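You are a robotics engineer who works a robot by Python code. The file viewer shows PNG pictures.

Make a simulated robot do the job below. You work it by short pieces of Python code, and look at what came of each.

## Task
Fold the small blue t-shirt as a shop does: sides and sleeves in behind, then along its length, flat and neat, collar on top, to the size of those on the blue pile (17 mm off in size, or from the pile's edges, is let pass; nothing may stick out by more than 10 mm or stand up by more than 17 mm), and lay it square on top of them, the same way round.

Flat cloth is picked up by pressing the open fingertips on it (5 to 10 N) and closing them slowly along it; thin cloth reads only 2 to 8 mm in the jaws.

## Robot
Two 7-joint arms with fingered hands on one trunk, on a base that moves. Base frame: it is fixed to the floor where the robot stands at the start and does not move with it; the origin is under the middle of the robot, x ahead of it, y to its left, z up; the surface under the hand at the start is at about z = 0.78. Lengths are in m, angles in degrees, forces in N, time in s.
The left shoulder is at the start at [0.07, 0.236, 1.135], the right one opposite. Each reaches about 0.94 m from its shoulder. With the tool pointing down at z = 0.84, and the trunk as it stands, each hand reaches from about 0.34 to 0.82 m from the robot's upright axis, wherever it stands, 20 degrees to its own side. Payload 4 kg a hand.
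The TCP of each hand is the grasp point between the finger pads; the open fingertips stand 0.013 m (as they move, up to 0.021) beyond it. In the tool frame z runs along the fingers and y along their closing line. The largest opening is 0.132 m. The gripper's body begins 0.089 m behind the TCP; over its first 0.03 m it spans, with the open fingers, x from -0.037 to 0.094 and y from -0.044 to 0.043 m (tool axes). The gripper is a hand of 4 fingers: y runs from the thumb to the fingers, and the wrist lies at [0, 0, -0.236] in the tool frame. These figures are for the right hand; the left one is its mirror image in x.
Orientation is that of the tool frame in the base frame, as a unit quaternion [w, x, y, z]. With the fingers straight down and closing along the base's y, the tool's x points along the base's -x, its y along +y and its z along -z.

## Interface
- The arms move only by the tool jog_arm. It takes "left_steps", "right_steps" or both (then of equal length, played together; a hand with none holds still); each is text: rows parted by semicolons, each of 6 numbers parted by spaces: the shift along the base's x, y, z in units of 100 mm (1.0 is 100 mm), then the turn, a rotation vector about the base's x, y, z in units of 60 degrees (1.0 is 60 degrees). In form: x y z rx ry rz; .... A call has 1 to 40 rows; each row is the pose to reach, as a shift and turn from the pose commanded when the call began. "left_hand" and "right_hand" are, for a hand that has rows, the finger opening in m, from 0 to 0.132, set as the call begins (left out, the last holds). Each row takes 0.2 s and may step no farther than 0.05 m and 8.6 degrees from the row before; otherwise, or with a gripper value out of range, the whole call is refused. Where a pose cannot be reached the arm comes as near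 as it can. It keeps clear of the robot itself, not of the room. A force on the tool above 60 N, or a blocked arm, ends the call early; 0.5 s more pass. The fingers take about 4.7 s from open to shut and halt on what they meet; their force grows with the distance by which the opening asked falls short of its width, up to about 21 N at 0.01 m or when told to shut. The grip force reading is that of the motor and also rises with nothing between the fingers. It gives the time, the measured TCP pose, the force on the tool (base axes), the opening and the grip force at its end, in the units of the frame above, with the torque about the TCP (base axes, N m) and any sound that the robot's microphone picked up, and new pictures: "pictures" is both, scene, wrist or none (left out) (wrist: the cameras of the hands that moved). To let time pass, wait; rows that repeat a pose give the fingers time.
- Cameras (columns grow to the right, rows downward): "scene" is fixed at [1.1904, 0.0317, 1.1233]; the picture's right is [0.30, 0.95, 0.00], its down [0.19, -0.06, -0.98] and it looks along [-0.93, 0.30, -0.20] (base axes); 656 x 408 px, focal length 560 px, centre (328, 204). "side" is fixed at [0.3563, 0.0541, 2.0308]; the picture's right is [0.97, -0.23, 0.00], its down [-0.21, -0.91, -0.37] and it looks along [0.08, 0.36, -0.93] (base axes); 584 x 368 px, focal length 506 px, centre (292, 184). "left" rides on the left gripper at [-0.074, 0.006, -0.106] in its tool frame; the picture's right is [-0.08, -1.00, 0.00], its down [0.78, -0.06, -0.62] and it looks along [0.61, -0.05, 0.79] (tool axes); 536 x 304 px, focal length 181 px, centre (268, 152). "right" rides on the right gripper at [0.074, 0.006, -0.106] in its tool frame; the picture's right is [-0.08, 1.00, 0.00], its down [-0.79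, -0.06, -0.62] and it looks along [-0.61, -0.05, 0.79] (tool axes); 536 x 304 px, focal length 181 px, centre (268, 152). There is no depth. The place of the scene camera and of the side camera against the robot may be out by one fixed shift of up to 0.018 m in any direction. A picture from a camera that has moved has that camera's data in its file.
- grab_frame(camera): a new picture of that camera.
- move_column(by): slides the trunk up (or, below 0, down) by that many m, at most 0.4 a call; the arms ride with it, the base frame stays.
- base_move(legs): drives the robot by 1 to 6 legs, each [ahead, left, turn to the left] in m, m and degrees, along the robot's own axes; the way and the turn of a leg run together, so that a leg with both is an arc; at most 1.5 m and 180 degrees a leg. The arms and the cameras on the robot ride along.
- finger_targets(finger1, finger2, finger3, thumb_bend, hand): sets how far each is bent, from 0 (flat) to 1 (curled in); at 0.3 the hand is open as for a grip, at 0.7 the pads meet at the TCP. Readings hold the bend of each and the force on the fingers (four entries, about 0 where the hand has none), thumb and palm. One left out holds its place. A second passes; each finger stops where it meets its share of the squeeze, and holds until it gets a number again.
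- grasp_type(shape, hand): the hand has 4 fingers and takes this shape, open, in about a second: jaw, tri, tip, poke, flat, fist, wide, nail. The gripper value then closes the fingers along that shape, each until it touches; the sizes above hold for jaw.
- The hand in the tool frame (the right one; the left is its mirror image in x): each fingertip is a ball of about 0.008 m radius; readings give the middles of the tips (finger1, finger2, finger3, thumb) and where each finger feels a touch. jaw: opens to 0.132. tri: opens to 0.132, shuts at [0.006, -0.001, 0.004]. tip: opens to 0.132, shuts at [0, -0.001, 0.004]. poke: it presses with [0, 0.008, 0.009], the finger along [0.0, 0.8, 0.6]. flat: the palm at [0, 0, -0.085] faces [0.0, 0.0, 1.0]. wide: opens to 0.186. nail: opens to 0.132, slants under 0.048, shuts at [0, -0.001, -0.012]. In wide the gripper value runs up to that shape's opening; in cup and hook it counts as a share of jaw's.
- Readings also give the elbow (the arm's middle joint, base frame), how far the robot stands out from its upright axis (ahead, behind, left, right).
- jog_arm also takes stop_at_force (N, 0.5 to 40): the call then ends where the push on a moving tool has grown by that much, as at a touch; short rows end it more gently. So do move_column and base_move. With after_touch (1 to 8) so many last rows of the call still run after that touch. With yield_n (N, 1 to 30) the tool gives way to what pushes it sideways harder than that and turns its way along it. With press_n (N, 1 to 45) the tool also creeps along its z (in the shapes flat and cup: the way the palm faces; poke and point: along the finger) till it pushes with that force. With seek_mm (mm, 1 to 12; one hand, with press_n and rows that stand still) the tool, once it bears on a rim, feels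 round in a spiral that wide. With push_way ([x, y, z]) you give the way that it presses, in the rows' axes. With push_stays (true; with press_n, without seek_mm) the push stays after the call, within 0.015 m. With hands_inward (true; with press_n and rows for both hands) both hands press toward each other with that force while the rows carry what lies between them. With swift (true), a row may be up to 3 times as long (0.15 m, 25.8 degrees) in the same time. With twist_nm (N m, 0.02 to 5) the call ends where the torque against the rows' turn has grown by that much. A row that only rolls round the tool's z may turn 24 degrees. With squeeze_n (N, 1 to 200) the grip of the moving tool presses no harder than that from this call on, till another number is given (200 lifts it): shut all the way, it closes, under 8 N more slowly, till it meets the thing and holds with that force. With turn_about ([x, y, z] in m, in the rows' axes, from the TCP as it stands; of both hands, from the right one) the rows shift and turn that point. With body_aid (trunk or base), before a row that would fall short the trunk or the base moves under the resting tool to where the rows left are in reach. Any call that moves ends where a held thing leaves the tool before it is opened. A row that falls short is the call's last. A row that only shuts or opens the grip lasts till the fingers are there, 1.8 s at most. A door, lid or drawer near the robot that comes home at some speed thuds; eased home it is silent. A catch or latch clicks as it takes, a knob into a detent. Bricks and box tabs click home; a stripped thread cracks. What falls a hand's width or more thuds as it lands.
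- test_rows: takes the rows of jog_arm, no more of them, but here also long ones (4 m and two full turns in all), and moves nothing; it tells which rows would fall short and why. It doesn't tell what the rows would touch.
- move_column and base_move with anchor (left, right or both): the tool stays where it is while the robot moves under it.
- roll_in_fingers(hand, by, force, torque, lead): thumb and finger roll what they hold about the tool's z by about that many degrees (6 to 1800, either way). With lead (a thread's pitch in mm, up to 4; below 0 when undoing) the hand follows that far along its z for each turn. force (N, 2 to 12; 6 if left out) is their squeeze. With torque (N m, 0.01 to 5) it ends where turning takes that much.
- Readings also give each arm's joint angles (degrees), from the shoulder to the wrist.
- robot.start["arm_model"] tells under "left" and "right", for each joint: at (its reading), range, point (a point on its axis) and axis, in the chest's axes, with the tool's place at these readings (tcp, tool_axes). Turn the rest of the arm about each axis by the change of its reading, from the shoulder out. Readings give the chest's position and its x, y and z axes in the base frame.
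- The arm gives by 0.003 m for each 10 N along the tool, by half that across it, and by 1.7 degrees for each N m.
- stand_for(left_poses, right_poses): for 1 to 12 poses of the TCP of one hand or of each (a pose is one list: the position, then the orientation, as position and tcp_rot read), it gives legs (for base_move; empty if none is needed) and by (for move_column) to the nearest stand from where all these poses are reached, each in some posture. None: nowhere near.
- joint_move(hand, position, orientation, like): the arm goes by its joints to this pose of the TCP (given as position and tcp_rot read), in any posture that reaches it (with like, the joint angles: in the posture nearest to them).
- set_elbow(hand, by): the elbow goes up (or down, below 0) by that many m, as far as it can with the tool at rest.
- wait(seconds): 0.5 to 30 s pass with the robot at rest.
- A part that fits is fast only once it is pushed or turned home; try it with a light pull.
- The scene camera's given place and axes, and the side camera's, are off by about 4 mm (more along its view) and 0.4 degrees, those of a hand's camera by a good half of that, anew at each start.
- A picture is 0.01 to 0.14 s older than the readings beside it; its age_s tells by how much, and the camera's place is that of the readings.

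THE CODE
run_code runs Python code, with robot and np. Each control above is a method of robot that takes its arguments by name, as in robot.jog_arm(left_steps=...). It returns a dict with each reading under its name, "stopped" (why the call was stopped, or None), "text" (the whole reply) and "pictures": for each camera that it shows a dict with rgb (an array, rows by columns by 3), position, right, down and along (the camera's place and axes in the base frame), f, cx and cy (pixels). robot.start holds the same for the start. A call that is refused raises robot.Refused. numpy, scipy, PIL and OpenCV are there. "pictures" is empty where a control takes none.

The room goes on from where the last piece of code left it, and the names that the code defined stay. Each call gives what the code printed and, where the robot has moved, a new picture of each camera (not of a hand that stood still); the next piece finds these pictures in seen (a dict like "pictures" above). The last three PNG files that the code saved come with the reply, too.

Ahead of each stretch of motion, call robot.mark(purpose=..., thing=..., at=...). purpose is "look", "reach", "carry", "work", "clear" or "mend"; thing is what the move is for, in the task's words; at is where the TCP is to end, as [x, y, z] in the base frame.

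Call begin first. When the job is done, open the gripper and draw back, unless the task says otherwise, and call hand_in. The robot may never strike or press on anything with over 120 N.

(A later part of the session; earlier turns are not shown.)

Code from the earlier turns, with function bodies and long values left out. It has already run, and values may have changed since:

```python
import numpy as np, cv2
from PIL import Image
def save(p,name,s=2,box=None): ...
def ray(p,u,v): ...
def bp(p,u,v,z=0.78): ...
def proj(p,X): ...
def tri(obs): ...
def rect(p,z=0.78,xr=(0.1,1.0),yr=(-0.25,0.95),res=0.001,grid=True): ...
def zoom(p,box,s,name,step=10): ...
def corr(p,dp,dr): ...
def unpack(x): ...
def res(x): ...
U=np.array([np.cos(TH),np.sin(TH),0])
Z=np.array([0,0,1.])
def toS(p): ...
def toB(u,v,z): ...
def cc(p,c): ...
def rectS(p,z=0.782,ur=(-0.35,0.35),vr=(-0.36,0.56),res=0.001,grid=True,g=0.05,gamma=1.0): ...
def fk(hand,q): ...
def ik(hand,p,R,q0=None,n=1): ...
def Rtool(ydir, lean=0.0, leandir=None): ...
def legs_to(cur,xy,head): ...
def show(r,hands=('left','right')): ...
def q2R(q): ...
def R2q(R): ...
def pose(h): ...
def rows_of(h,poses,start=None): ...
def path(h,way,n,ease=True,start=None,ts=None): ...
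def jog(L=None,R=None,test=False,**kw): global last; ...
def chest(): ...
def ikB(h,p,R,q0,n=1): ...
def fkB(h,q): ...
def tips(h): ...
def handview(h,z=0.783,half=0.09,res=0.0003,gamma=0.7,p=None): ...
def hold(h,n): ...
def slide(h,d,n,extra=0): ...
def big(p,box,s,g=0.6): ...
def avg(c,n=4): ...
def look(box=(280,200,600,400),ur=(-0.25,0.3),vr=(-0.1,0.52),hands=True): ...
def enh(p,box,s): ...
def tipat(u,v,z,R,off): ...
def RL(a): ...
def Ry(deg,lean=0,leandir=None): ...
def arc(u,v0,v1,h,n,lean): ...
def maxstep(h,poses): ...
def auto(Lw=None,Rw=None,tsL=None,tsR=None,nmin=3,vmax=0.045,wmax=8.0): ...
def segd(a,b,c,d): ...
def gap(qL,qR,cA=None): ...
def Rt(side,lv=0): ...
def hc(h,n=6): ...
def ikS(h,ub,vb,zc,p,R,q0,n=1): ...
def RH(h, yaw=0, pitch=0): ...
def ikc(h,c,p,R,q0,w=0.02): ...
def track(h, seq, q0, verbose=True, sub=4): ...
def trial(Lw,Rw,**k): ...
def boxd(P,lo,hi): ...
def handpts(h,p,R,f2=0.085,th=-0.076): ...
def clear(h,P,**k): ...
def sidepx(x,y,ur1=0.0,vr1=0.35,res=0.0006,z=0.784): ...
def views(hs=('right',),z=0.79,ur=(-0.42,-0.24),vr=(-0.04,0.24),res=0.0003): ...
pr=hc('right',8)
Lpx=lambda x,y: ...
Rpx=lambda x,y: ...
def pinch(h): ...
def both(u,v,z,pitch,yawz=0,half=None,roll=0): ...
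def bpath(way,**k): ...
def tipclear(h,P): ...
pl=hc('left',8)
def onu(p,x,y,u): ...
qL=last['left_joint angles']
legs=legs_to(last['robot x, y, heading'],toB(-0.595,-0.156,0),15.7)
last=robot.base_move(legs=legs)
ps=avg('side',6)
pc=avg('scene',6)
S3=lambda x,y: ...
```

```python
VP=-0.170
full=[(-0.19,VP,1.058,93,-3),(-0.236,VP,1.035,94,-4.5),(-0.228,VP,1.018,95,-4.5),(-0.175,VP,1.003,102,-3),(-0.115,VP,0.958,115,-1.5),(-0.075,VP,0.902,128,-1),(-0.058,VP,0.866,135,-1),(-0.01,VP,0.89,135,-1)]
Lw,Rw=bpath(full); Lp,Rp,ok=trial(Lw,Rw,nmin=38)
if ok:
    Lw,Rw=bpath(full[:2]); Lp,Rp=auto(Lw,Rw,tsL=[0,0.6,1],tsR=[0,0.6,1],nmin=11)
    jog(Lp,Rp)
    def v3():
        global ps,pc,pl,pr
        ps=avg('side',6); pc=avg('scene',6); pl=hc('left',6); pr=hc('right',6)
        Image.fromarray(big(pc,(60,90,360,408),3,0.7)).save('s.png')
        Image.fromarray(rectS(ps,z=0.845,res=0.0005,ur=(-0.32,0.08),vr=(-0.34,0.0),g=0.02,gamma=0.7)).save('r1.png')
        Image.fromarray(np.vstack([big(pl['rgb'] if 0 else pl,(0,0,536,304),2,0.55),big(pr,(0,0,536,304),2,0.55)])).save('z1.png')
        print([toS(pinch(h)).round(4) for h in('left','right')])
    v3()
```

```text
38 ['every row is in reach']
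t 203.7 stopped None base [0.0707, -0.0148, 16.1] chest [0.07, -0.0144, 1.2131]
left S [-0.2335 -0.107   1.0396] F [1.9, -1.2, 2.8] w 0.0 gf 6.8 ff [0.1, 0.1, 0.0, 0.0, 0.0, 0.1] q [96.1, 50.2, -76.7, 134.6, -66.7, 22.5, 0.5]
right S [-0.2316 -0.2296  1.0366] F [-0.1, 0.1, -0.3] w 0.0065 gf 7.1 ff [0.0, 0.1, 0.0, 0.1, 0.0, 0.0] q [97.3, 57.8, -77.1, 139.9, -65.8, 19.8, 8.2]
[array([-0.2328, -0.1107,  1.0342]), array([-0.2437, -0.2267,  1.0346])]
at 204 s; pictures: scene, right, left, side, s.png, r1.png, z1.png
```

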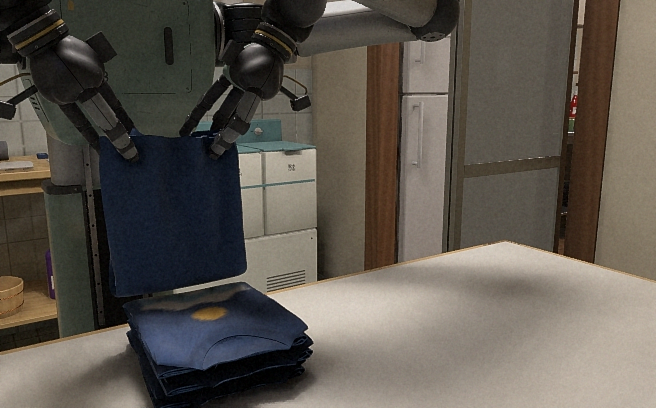

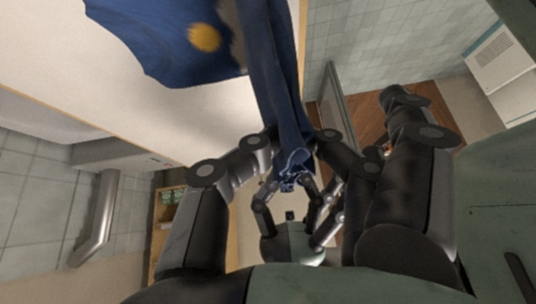

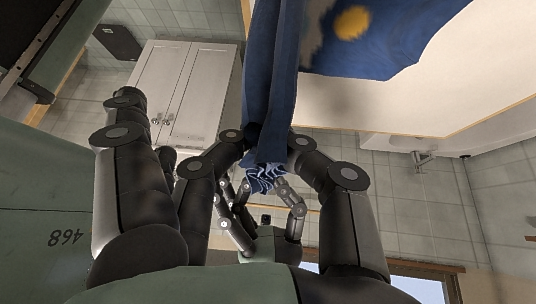

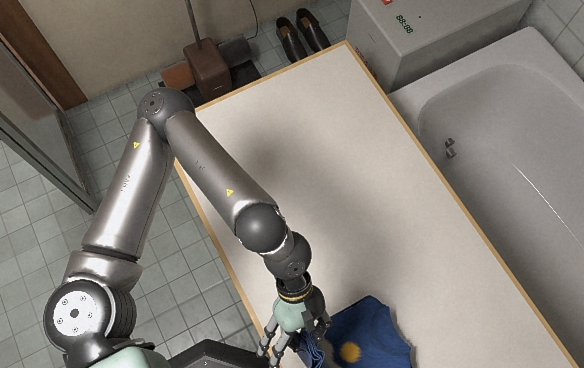

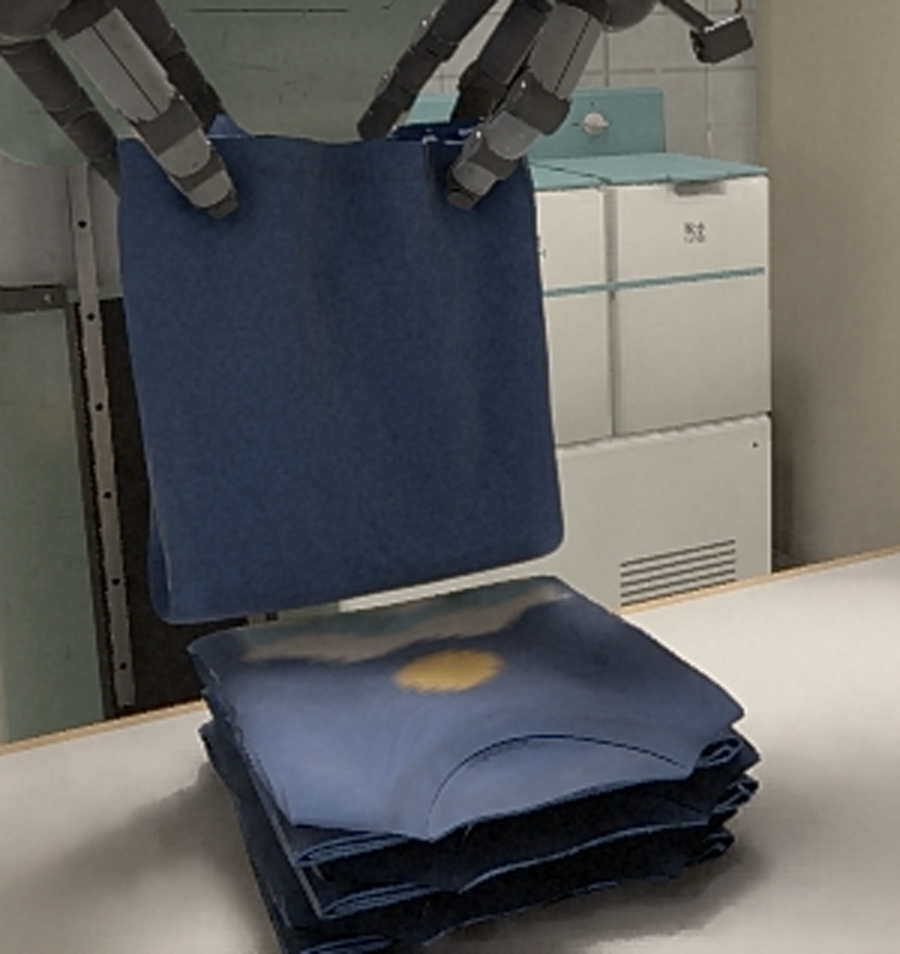

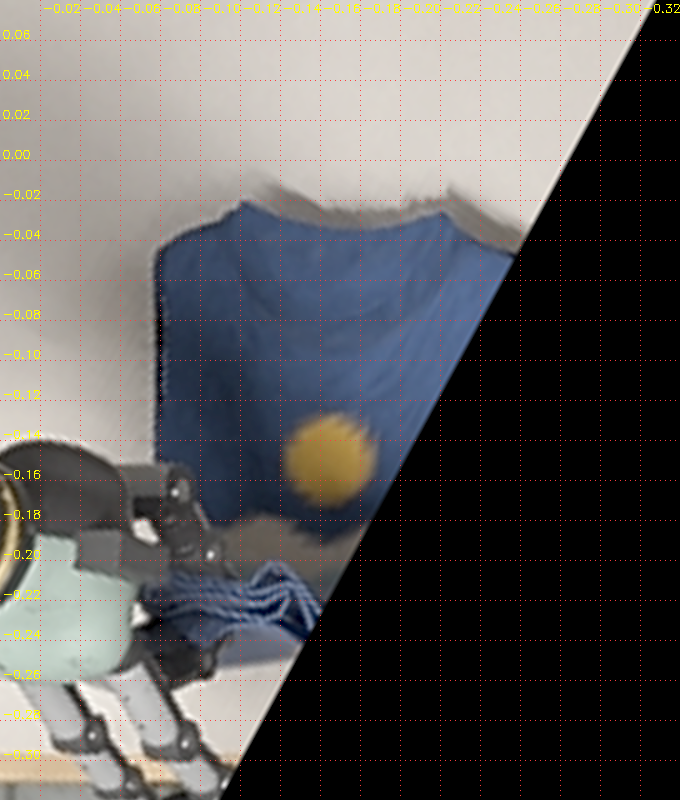

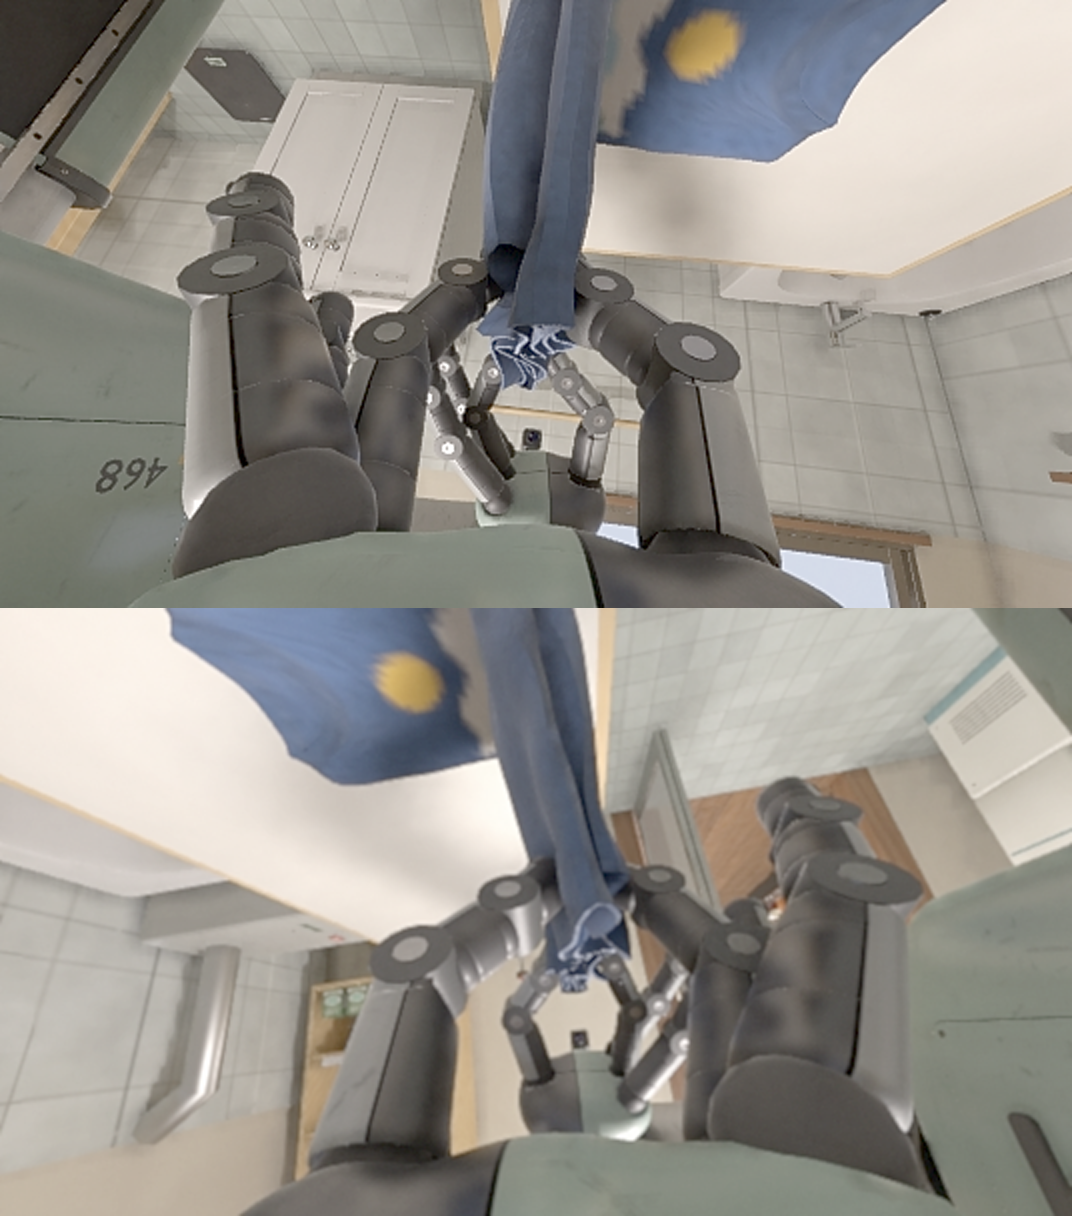

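```python
show(last)
S3=lambda x,y:(60+x/3,90+y/3)
for nm,(x,y),u in [('top R',(118,142),-0.241),('low R outer',(148,570),-0.252),('bottom R',(168,621),-0.240),('top L',(533,180),-0.228),('low L',(564,535),-0.226),('bottom L',(555,553),-0.238),('pile near R',(187,650),-0.240)]:
    print(nm,onu(pc,*S3(x,y),u).round(4))
im=big(pc,(100,250,330,408),5,0.7)
def draw(im,p,P,box,s,col):
    X=np.array([proj(p,toB(*q)) for q in P]); X=((X-np.array(box[:2]))*s).astype(np.int32)
    cv2.polylines(im,[X],True,col,1)
PILE=[(-0.017,-0.1205),(-0.041,-0.081),(-0.2295,-0.079),(-0.243,-0.16),(-0.236,-0.2506),(-0.051,-0.2605),(-0.024,-0.2206)]
draw(im,pc,[(u,v,0.833) for u,v in PILE],(100,250),5,(0,255,0))
Image.fromarray(im).save('s.png')
im=np.vstack([rectS(p,z=0.834,res=0.0005,ur=(-0.28,0.02),vr=(-0.32,-0.02),g=0.02,gamma=0.6) for p in (pl,pr)])
Image.fromarray(im).save('z1.png')
```

```text
t 203.7 stopped None base [0.0707, -0.0148, 16.1] chest [0.07, -0.0144, 1.2131]
left S [-0.2335 -0.107   1.0396] F [1.9, -1.2, 2.8] w 0.0 gf 6.8 ff [0.1, 0.1, 0.0, 0.0, 0.0, 0.1] q [96.1, 50.2, -76.7, 134.6, -66.7, 22.5, 0.5]
right S [-0.2316 -0.2296  1.0366] F [-0.1, 0.1, -0.3] w 0.0065 gf 7.1 ff [0.0, 0.1, 0.0, 0.1, 0.0, 0.0] q [97.3, 57.8, -77.1, 139.9, -65.8, 19.8, 8.2]
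top R [-0.241  -0.2598  1.058 ]
low R outer [-0.252  -0.2601  0.8691]
bottom R [-0.24   -0.256   0.8483]
top L [-0.228  -0.0805  1.0324]
low L [-0.226  -0.0715  0.8576]
bottom L [-0.238  -0.0711  0.8449]
pile near R [-0.24   -0.249   0.8332]
at 204 s; pictures: s.png, z1.png
```

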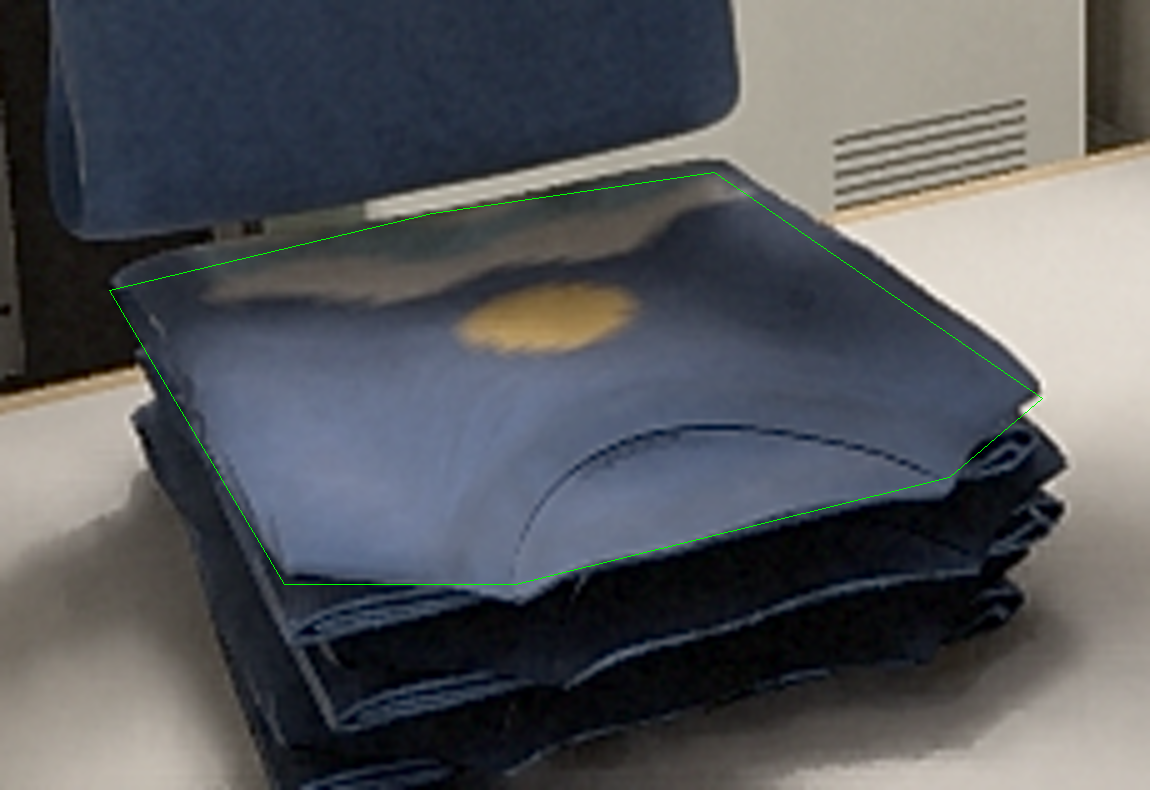

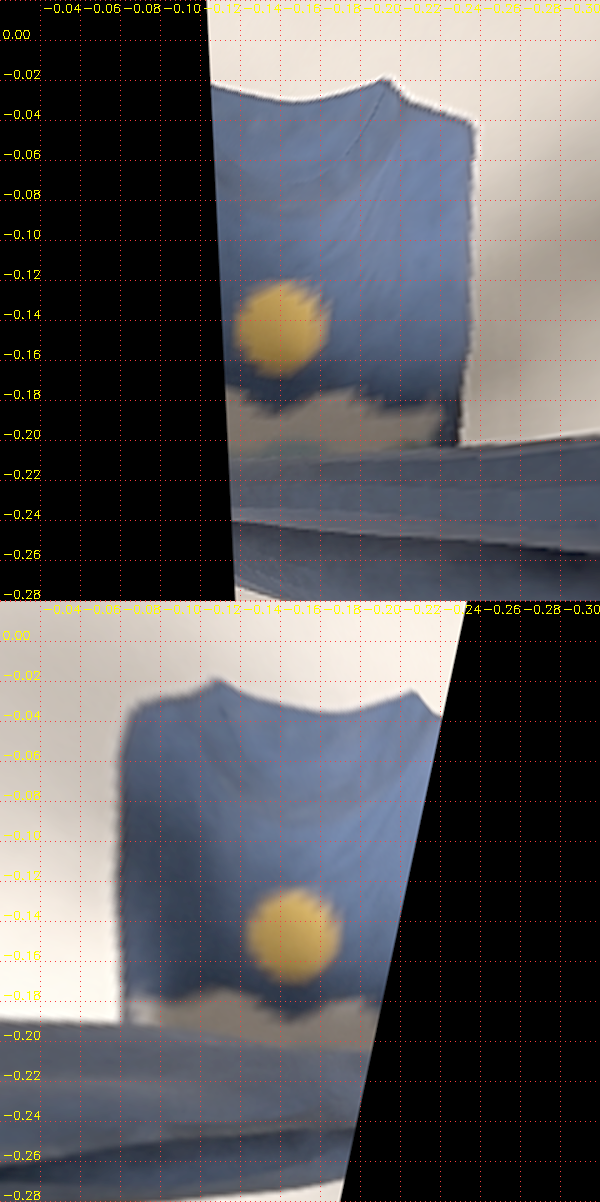

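```python
VP=-0.1685
way=[(-0.228,VP,1.024,95,-4.0),(-0.212,VP,1.013,97,-4.0),(-0.172,VP,0.999,104,-3),(-0.115,VP,0.956,116,-1.5)]
Lw,Rw=bpath(way); ts=[0,0.2,0.38,0.62,1]
Lp,Rp,ok=trial(Lw,Rw,tsL=ts,tsR=ts,nmin=15)
if ok:
    jog(Lp,Rp); v3()
```

```text
15 ['every row is in reach']
t 207.8 stopped None base [0.0707, -0.0148, 16.1] chest [0.0709, -0.0139, 1.2127]
left S [-0.1133 -0.106   0.9615] F [1.1, -0.9, 4.1] w 0.0 gf 7.1 ff [0.1, 0.0, 0.0, 0.1, 0.0, 0.0] q [93.4, 33.7, -94.5, 90.9, -70.2, 40.1, -20.6]
right S [-0.1066 -0.2281  0.9545] F [-0.3, 0.1, 0.1] w 0.0065 gf 7.4 ff [0.0, 0.1, 0.0, 0.0, 0.0, 0.0] q [92.4, 38.8, -93.7, 92.7, -70.8, 38.3, -20.1]
[array([-0.1145, -0.1097,  0.9562]), array([-0.1187, -0.2257,  0.9572])]
at 208 s; pictures: scene, right, left, side, s.png, r1.png, z1.png
```

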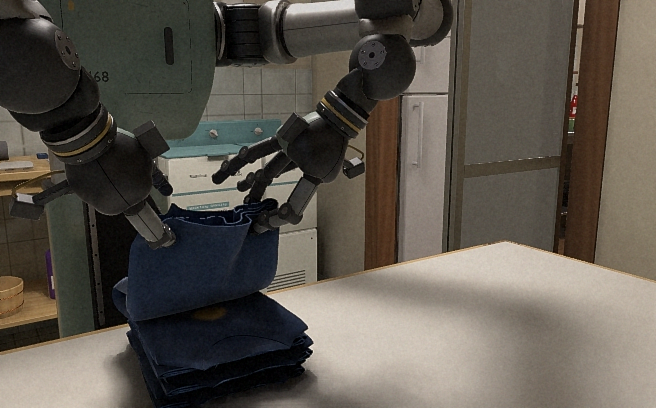

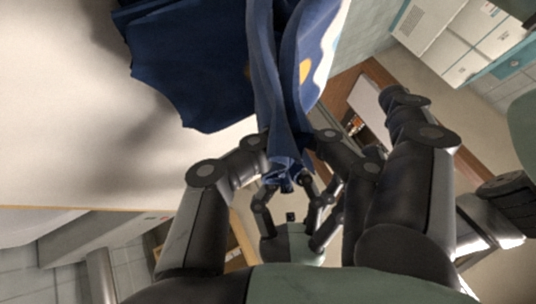

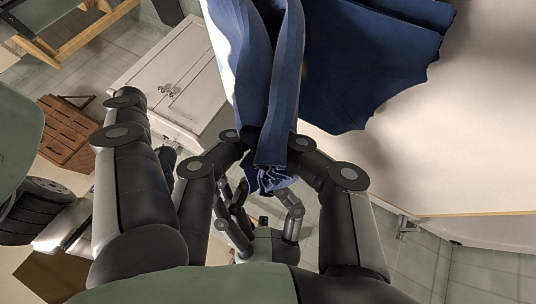

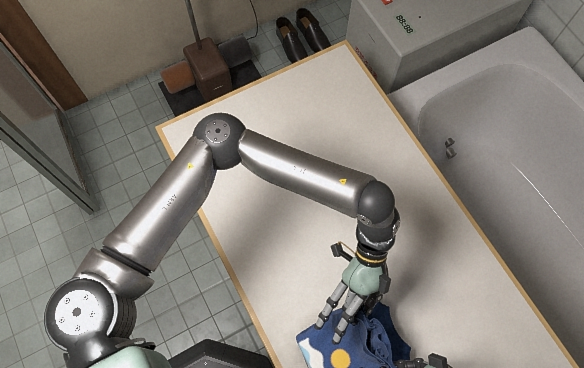

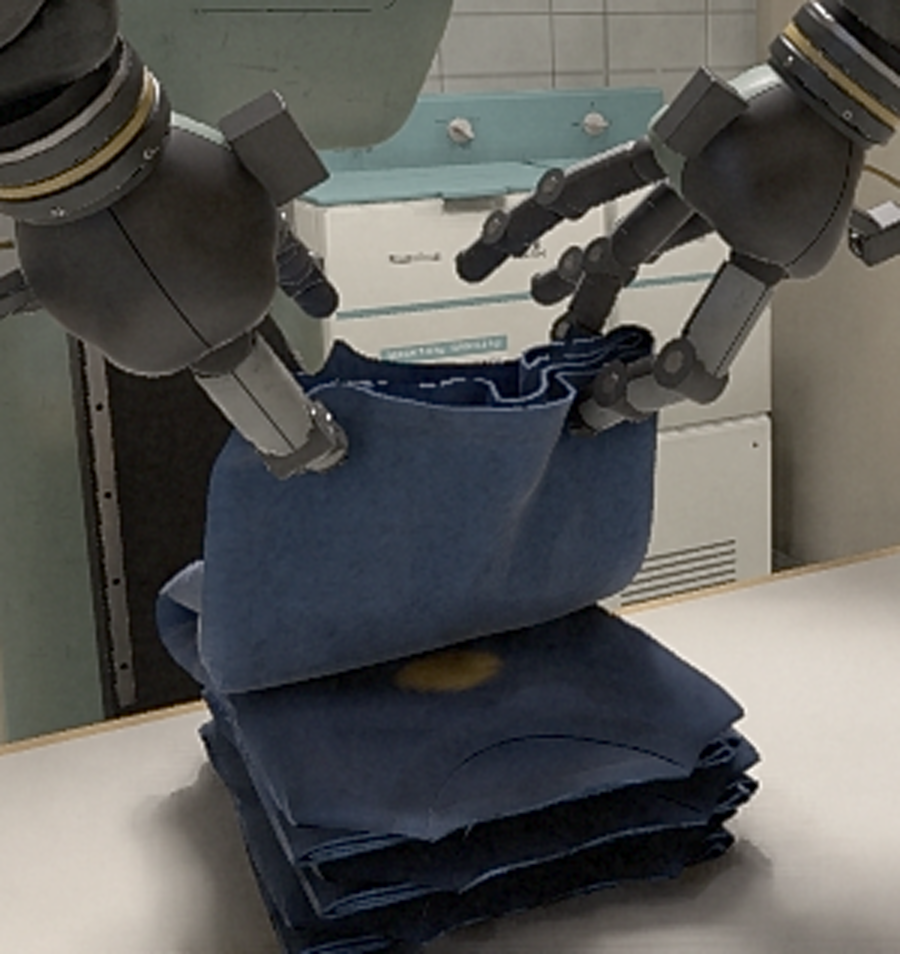

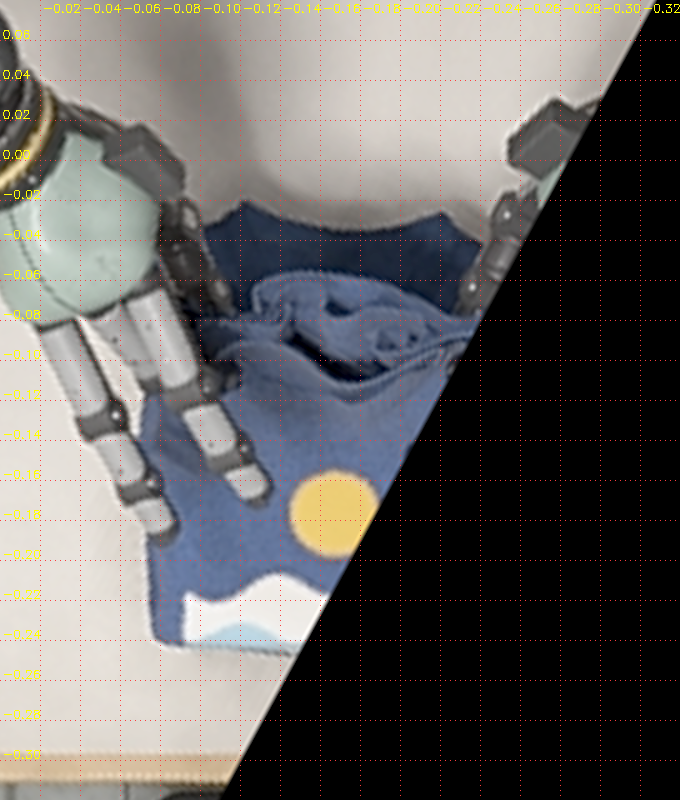

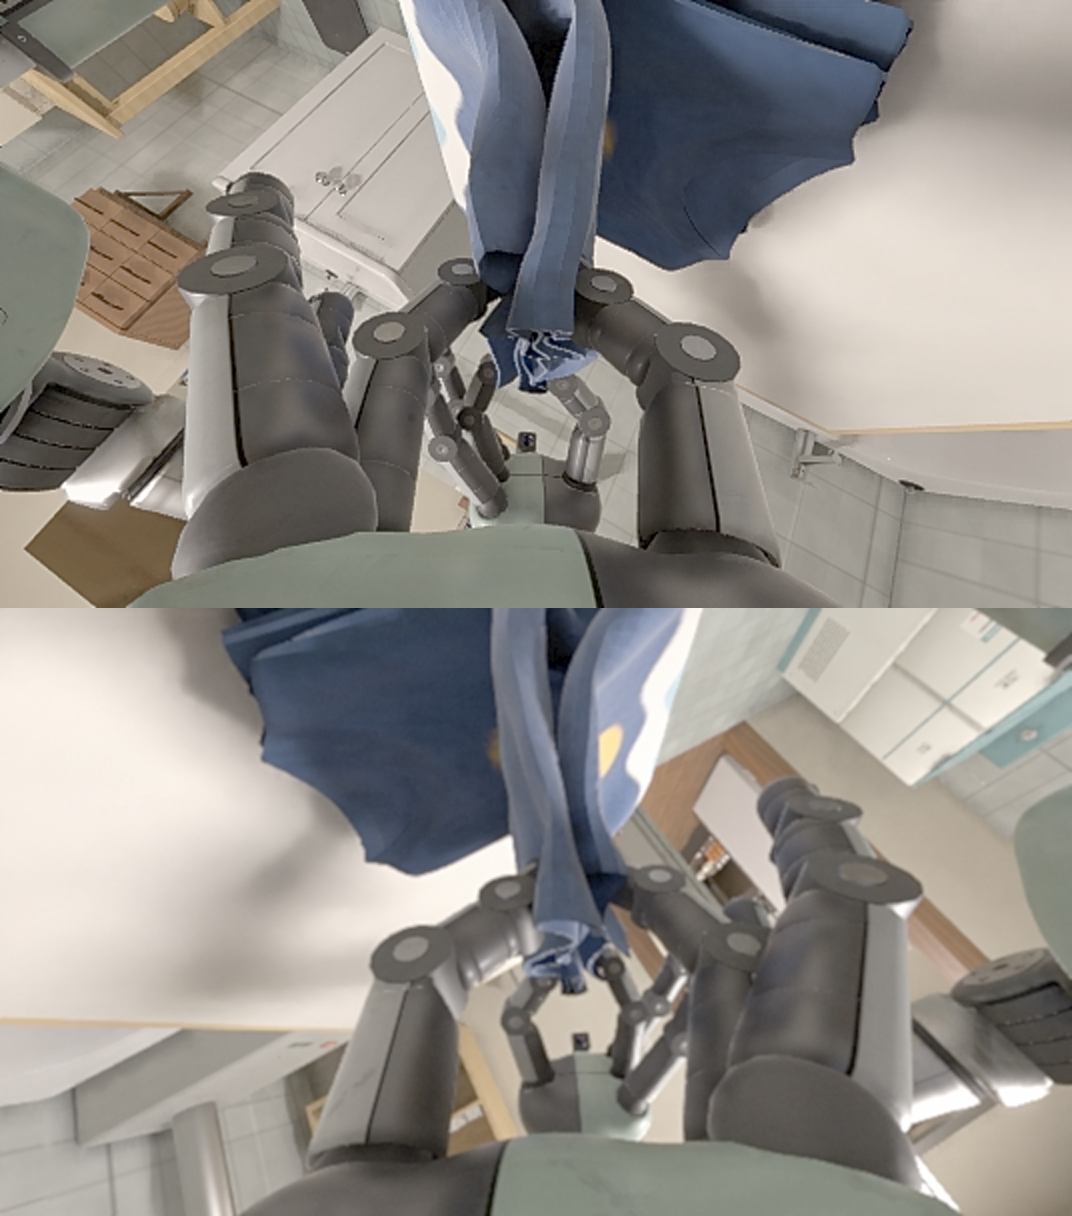

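```python
way=[(-0.076,VP-0.0005,0.903,128,-1.2,0.0600),(-0.057,VP-0.001,0.862,136,-1.2,0.0604)]
Lw,Rw=bpath(way); ts=[0,0.55,1]
Lp,Rp,ok=trial(Lw,Rw,tsL=ts,tsR=ts,nmin=12)
if ok:
    jog(Lp,Rp); v3()
    Image.fromarray(big(pc,(60,200,400,408),4,0.7)).save('s.png')
    print(tips('left').round(4),tips('right').round(4))
```

```text
12 ['every row is in reach']
t 211.4 stopped None base [0.0707, -0.0148, 16.1] chest [0.0714, -0.014, 1.2129]
left S [-0.0538 -0.1055  0.8665] F [0.3, -0.7, 6.0] w 0.0 gf 7.3 ff [0.0, 0.1, 0.1, 0.0, 0.1, 0.1] q [90.4, 2.7, -138.3, 41.6, -56.8, 88.1, -31.0]
right S [-0.0493 -0.2312  0.8559] F [0.1, -0.3, 1.0] w 0.0065 gf 7.3 ff [0.0, 0.0, 0.0, 0.0, 0.1, 0.0] q [89.5, 7.1, -138.0, 42.2, -59.0, 87.1, -33.8]
[array([-0.0567, -0.1091,  0.8618]), array([-0.0598, -0.229 ,  0.8627])]
[[-0.1215 -0.0846  0.9183]
 [-0.064  -0.1097  0.8683]
 [-0.1022 -0.1267  0.9285]
 [-0.0493 -0.1086  0.8554]] [[-0.1153 -0.2473  0.9013]
 [-0.0672 -0.2285  0.8684]
 [-0.0959 -0.2095  0.9178]
 [-0.0524 -0.2296  0.857 ]]
at 211 s; pictures: scene, right, left, side, r1.png, z1.png, s.png
```

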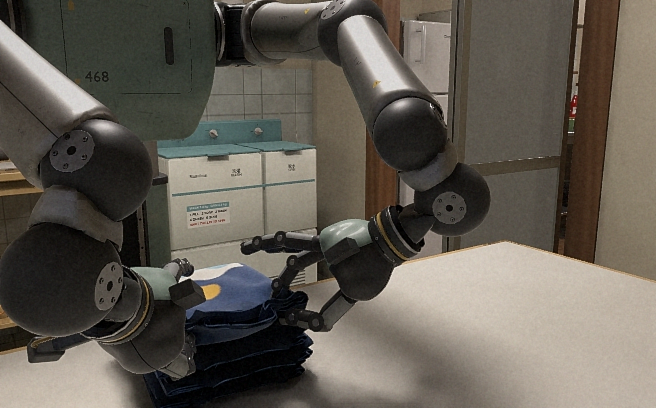

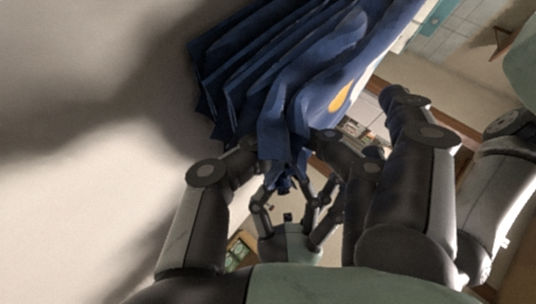

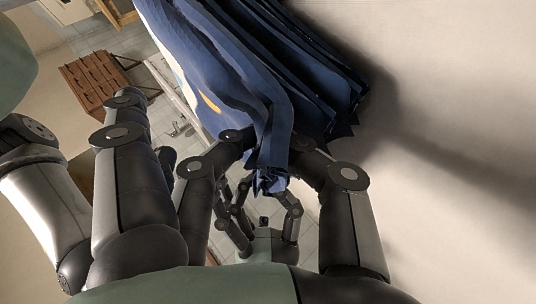

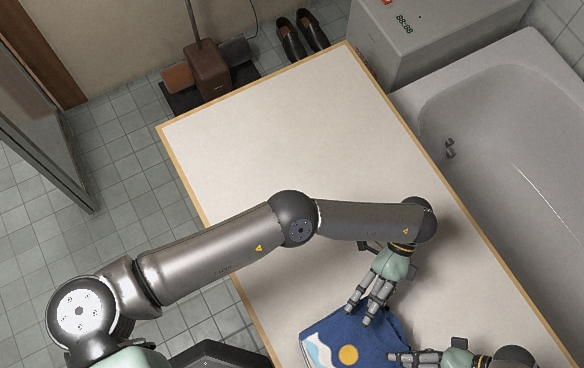

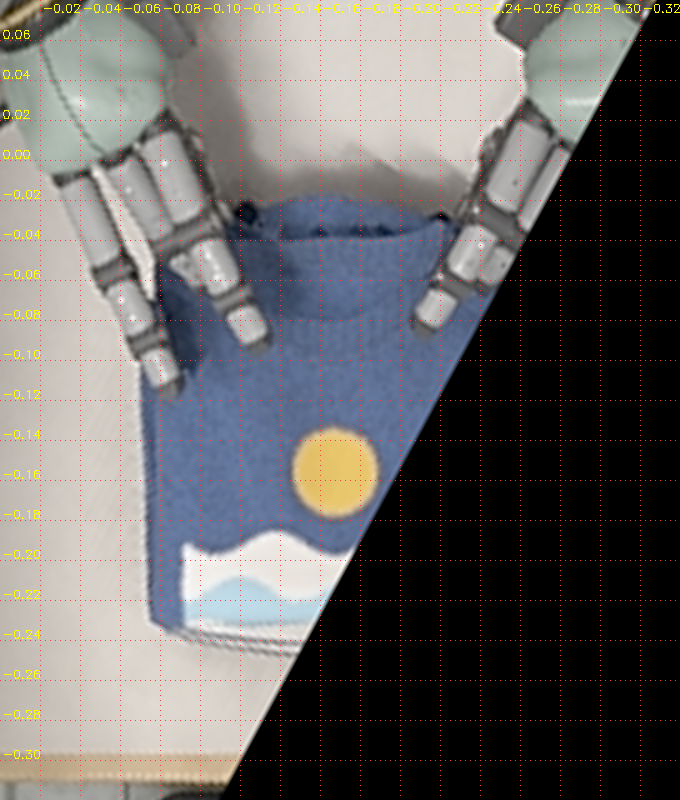

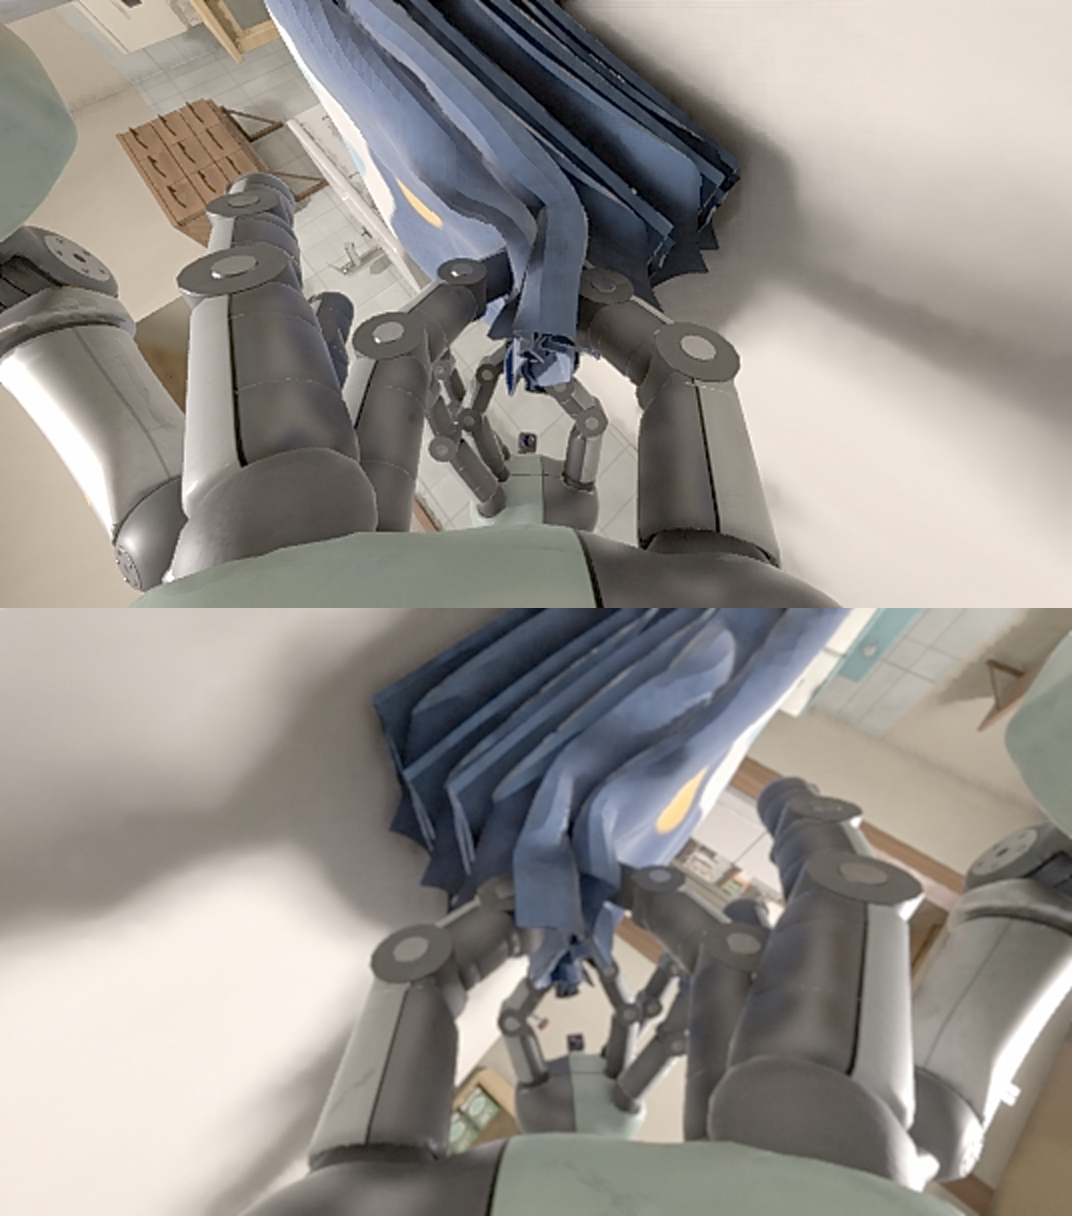

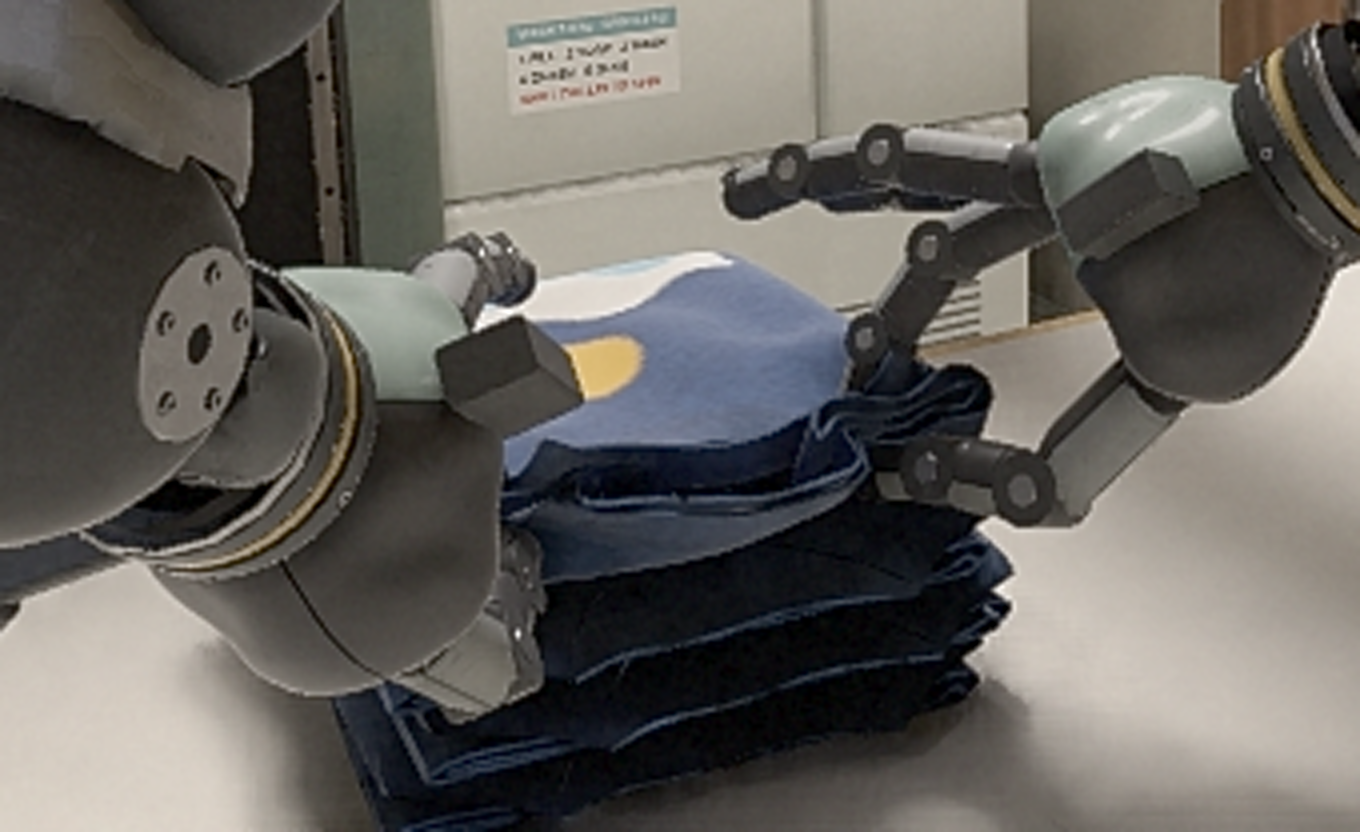

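```python
pL,RL0=pose('left'); pR,RR0=pose('right')
robot.mark(purpose='clear',thing='small blue t-shirt',at=list(pR+U*0.06+Z*0.03))
jog([(pL+U*0.001*(i+1),RL0) for i in range(4)],[(pR+U*0.001*(i+1)+Z*0.0012*(i+1),RR0) for i in range(4)],left_hand=0.024,right_hand=0.024)
v3(); Image.fromarray(big(pc,(60,200,400,408),4,0.7)).save('s.png')
print(tips('left').round(4),tips('right').round(4))
```

```text
t 212.7 stopped None base [0.0706, -0.0148, 16.1] chest [0.0701, -0.0142, 1.2131]
left S [-0.051  -0.1056  0.8675] F [-0.1, -0.3, 7.5] w 0.0273 gf 0.0 ff [0.1, 0.0, 0.0, 0.1, 2.3, 0.1] q [90.2, 2.0, -139.6, 40.2, -55.4, 89.5, -30.1]
right S [-0.0444 -0.2303  0.8644] F [-1.9, -0.9, 8.8] w 0.0278 gf 0.0 ff [0.0, 0.1, 0.0, 0.0, 8.7, 0.0] q [90.1, 6.4, -139.3, 41.2, -57.9, 89.0, -32.8]
[array([-0.0526, -0.1076,  0.8643]), array([-0.046 , -0.2284,  0.862 ])]
[[-0.1238 -0.0782  0.9403]
 [-0.0683 -0.1081  0.8793]
 [-0.1071 -0.1174  0.9567]
 [-0.037  -0.107   0.8492]] [[-0.118  -0.2561  0.9366]
 [-0.0607 -0.2274  0.8757]
 [-0.0995 -0.2171  0.9539]
 [-0.0312 -0.2294  0.8483]]
at 213 s; pictures: scene, right, left, side, r1.png, z1.png, s.png
```

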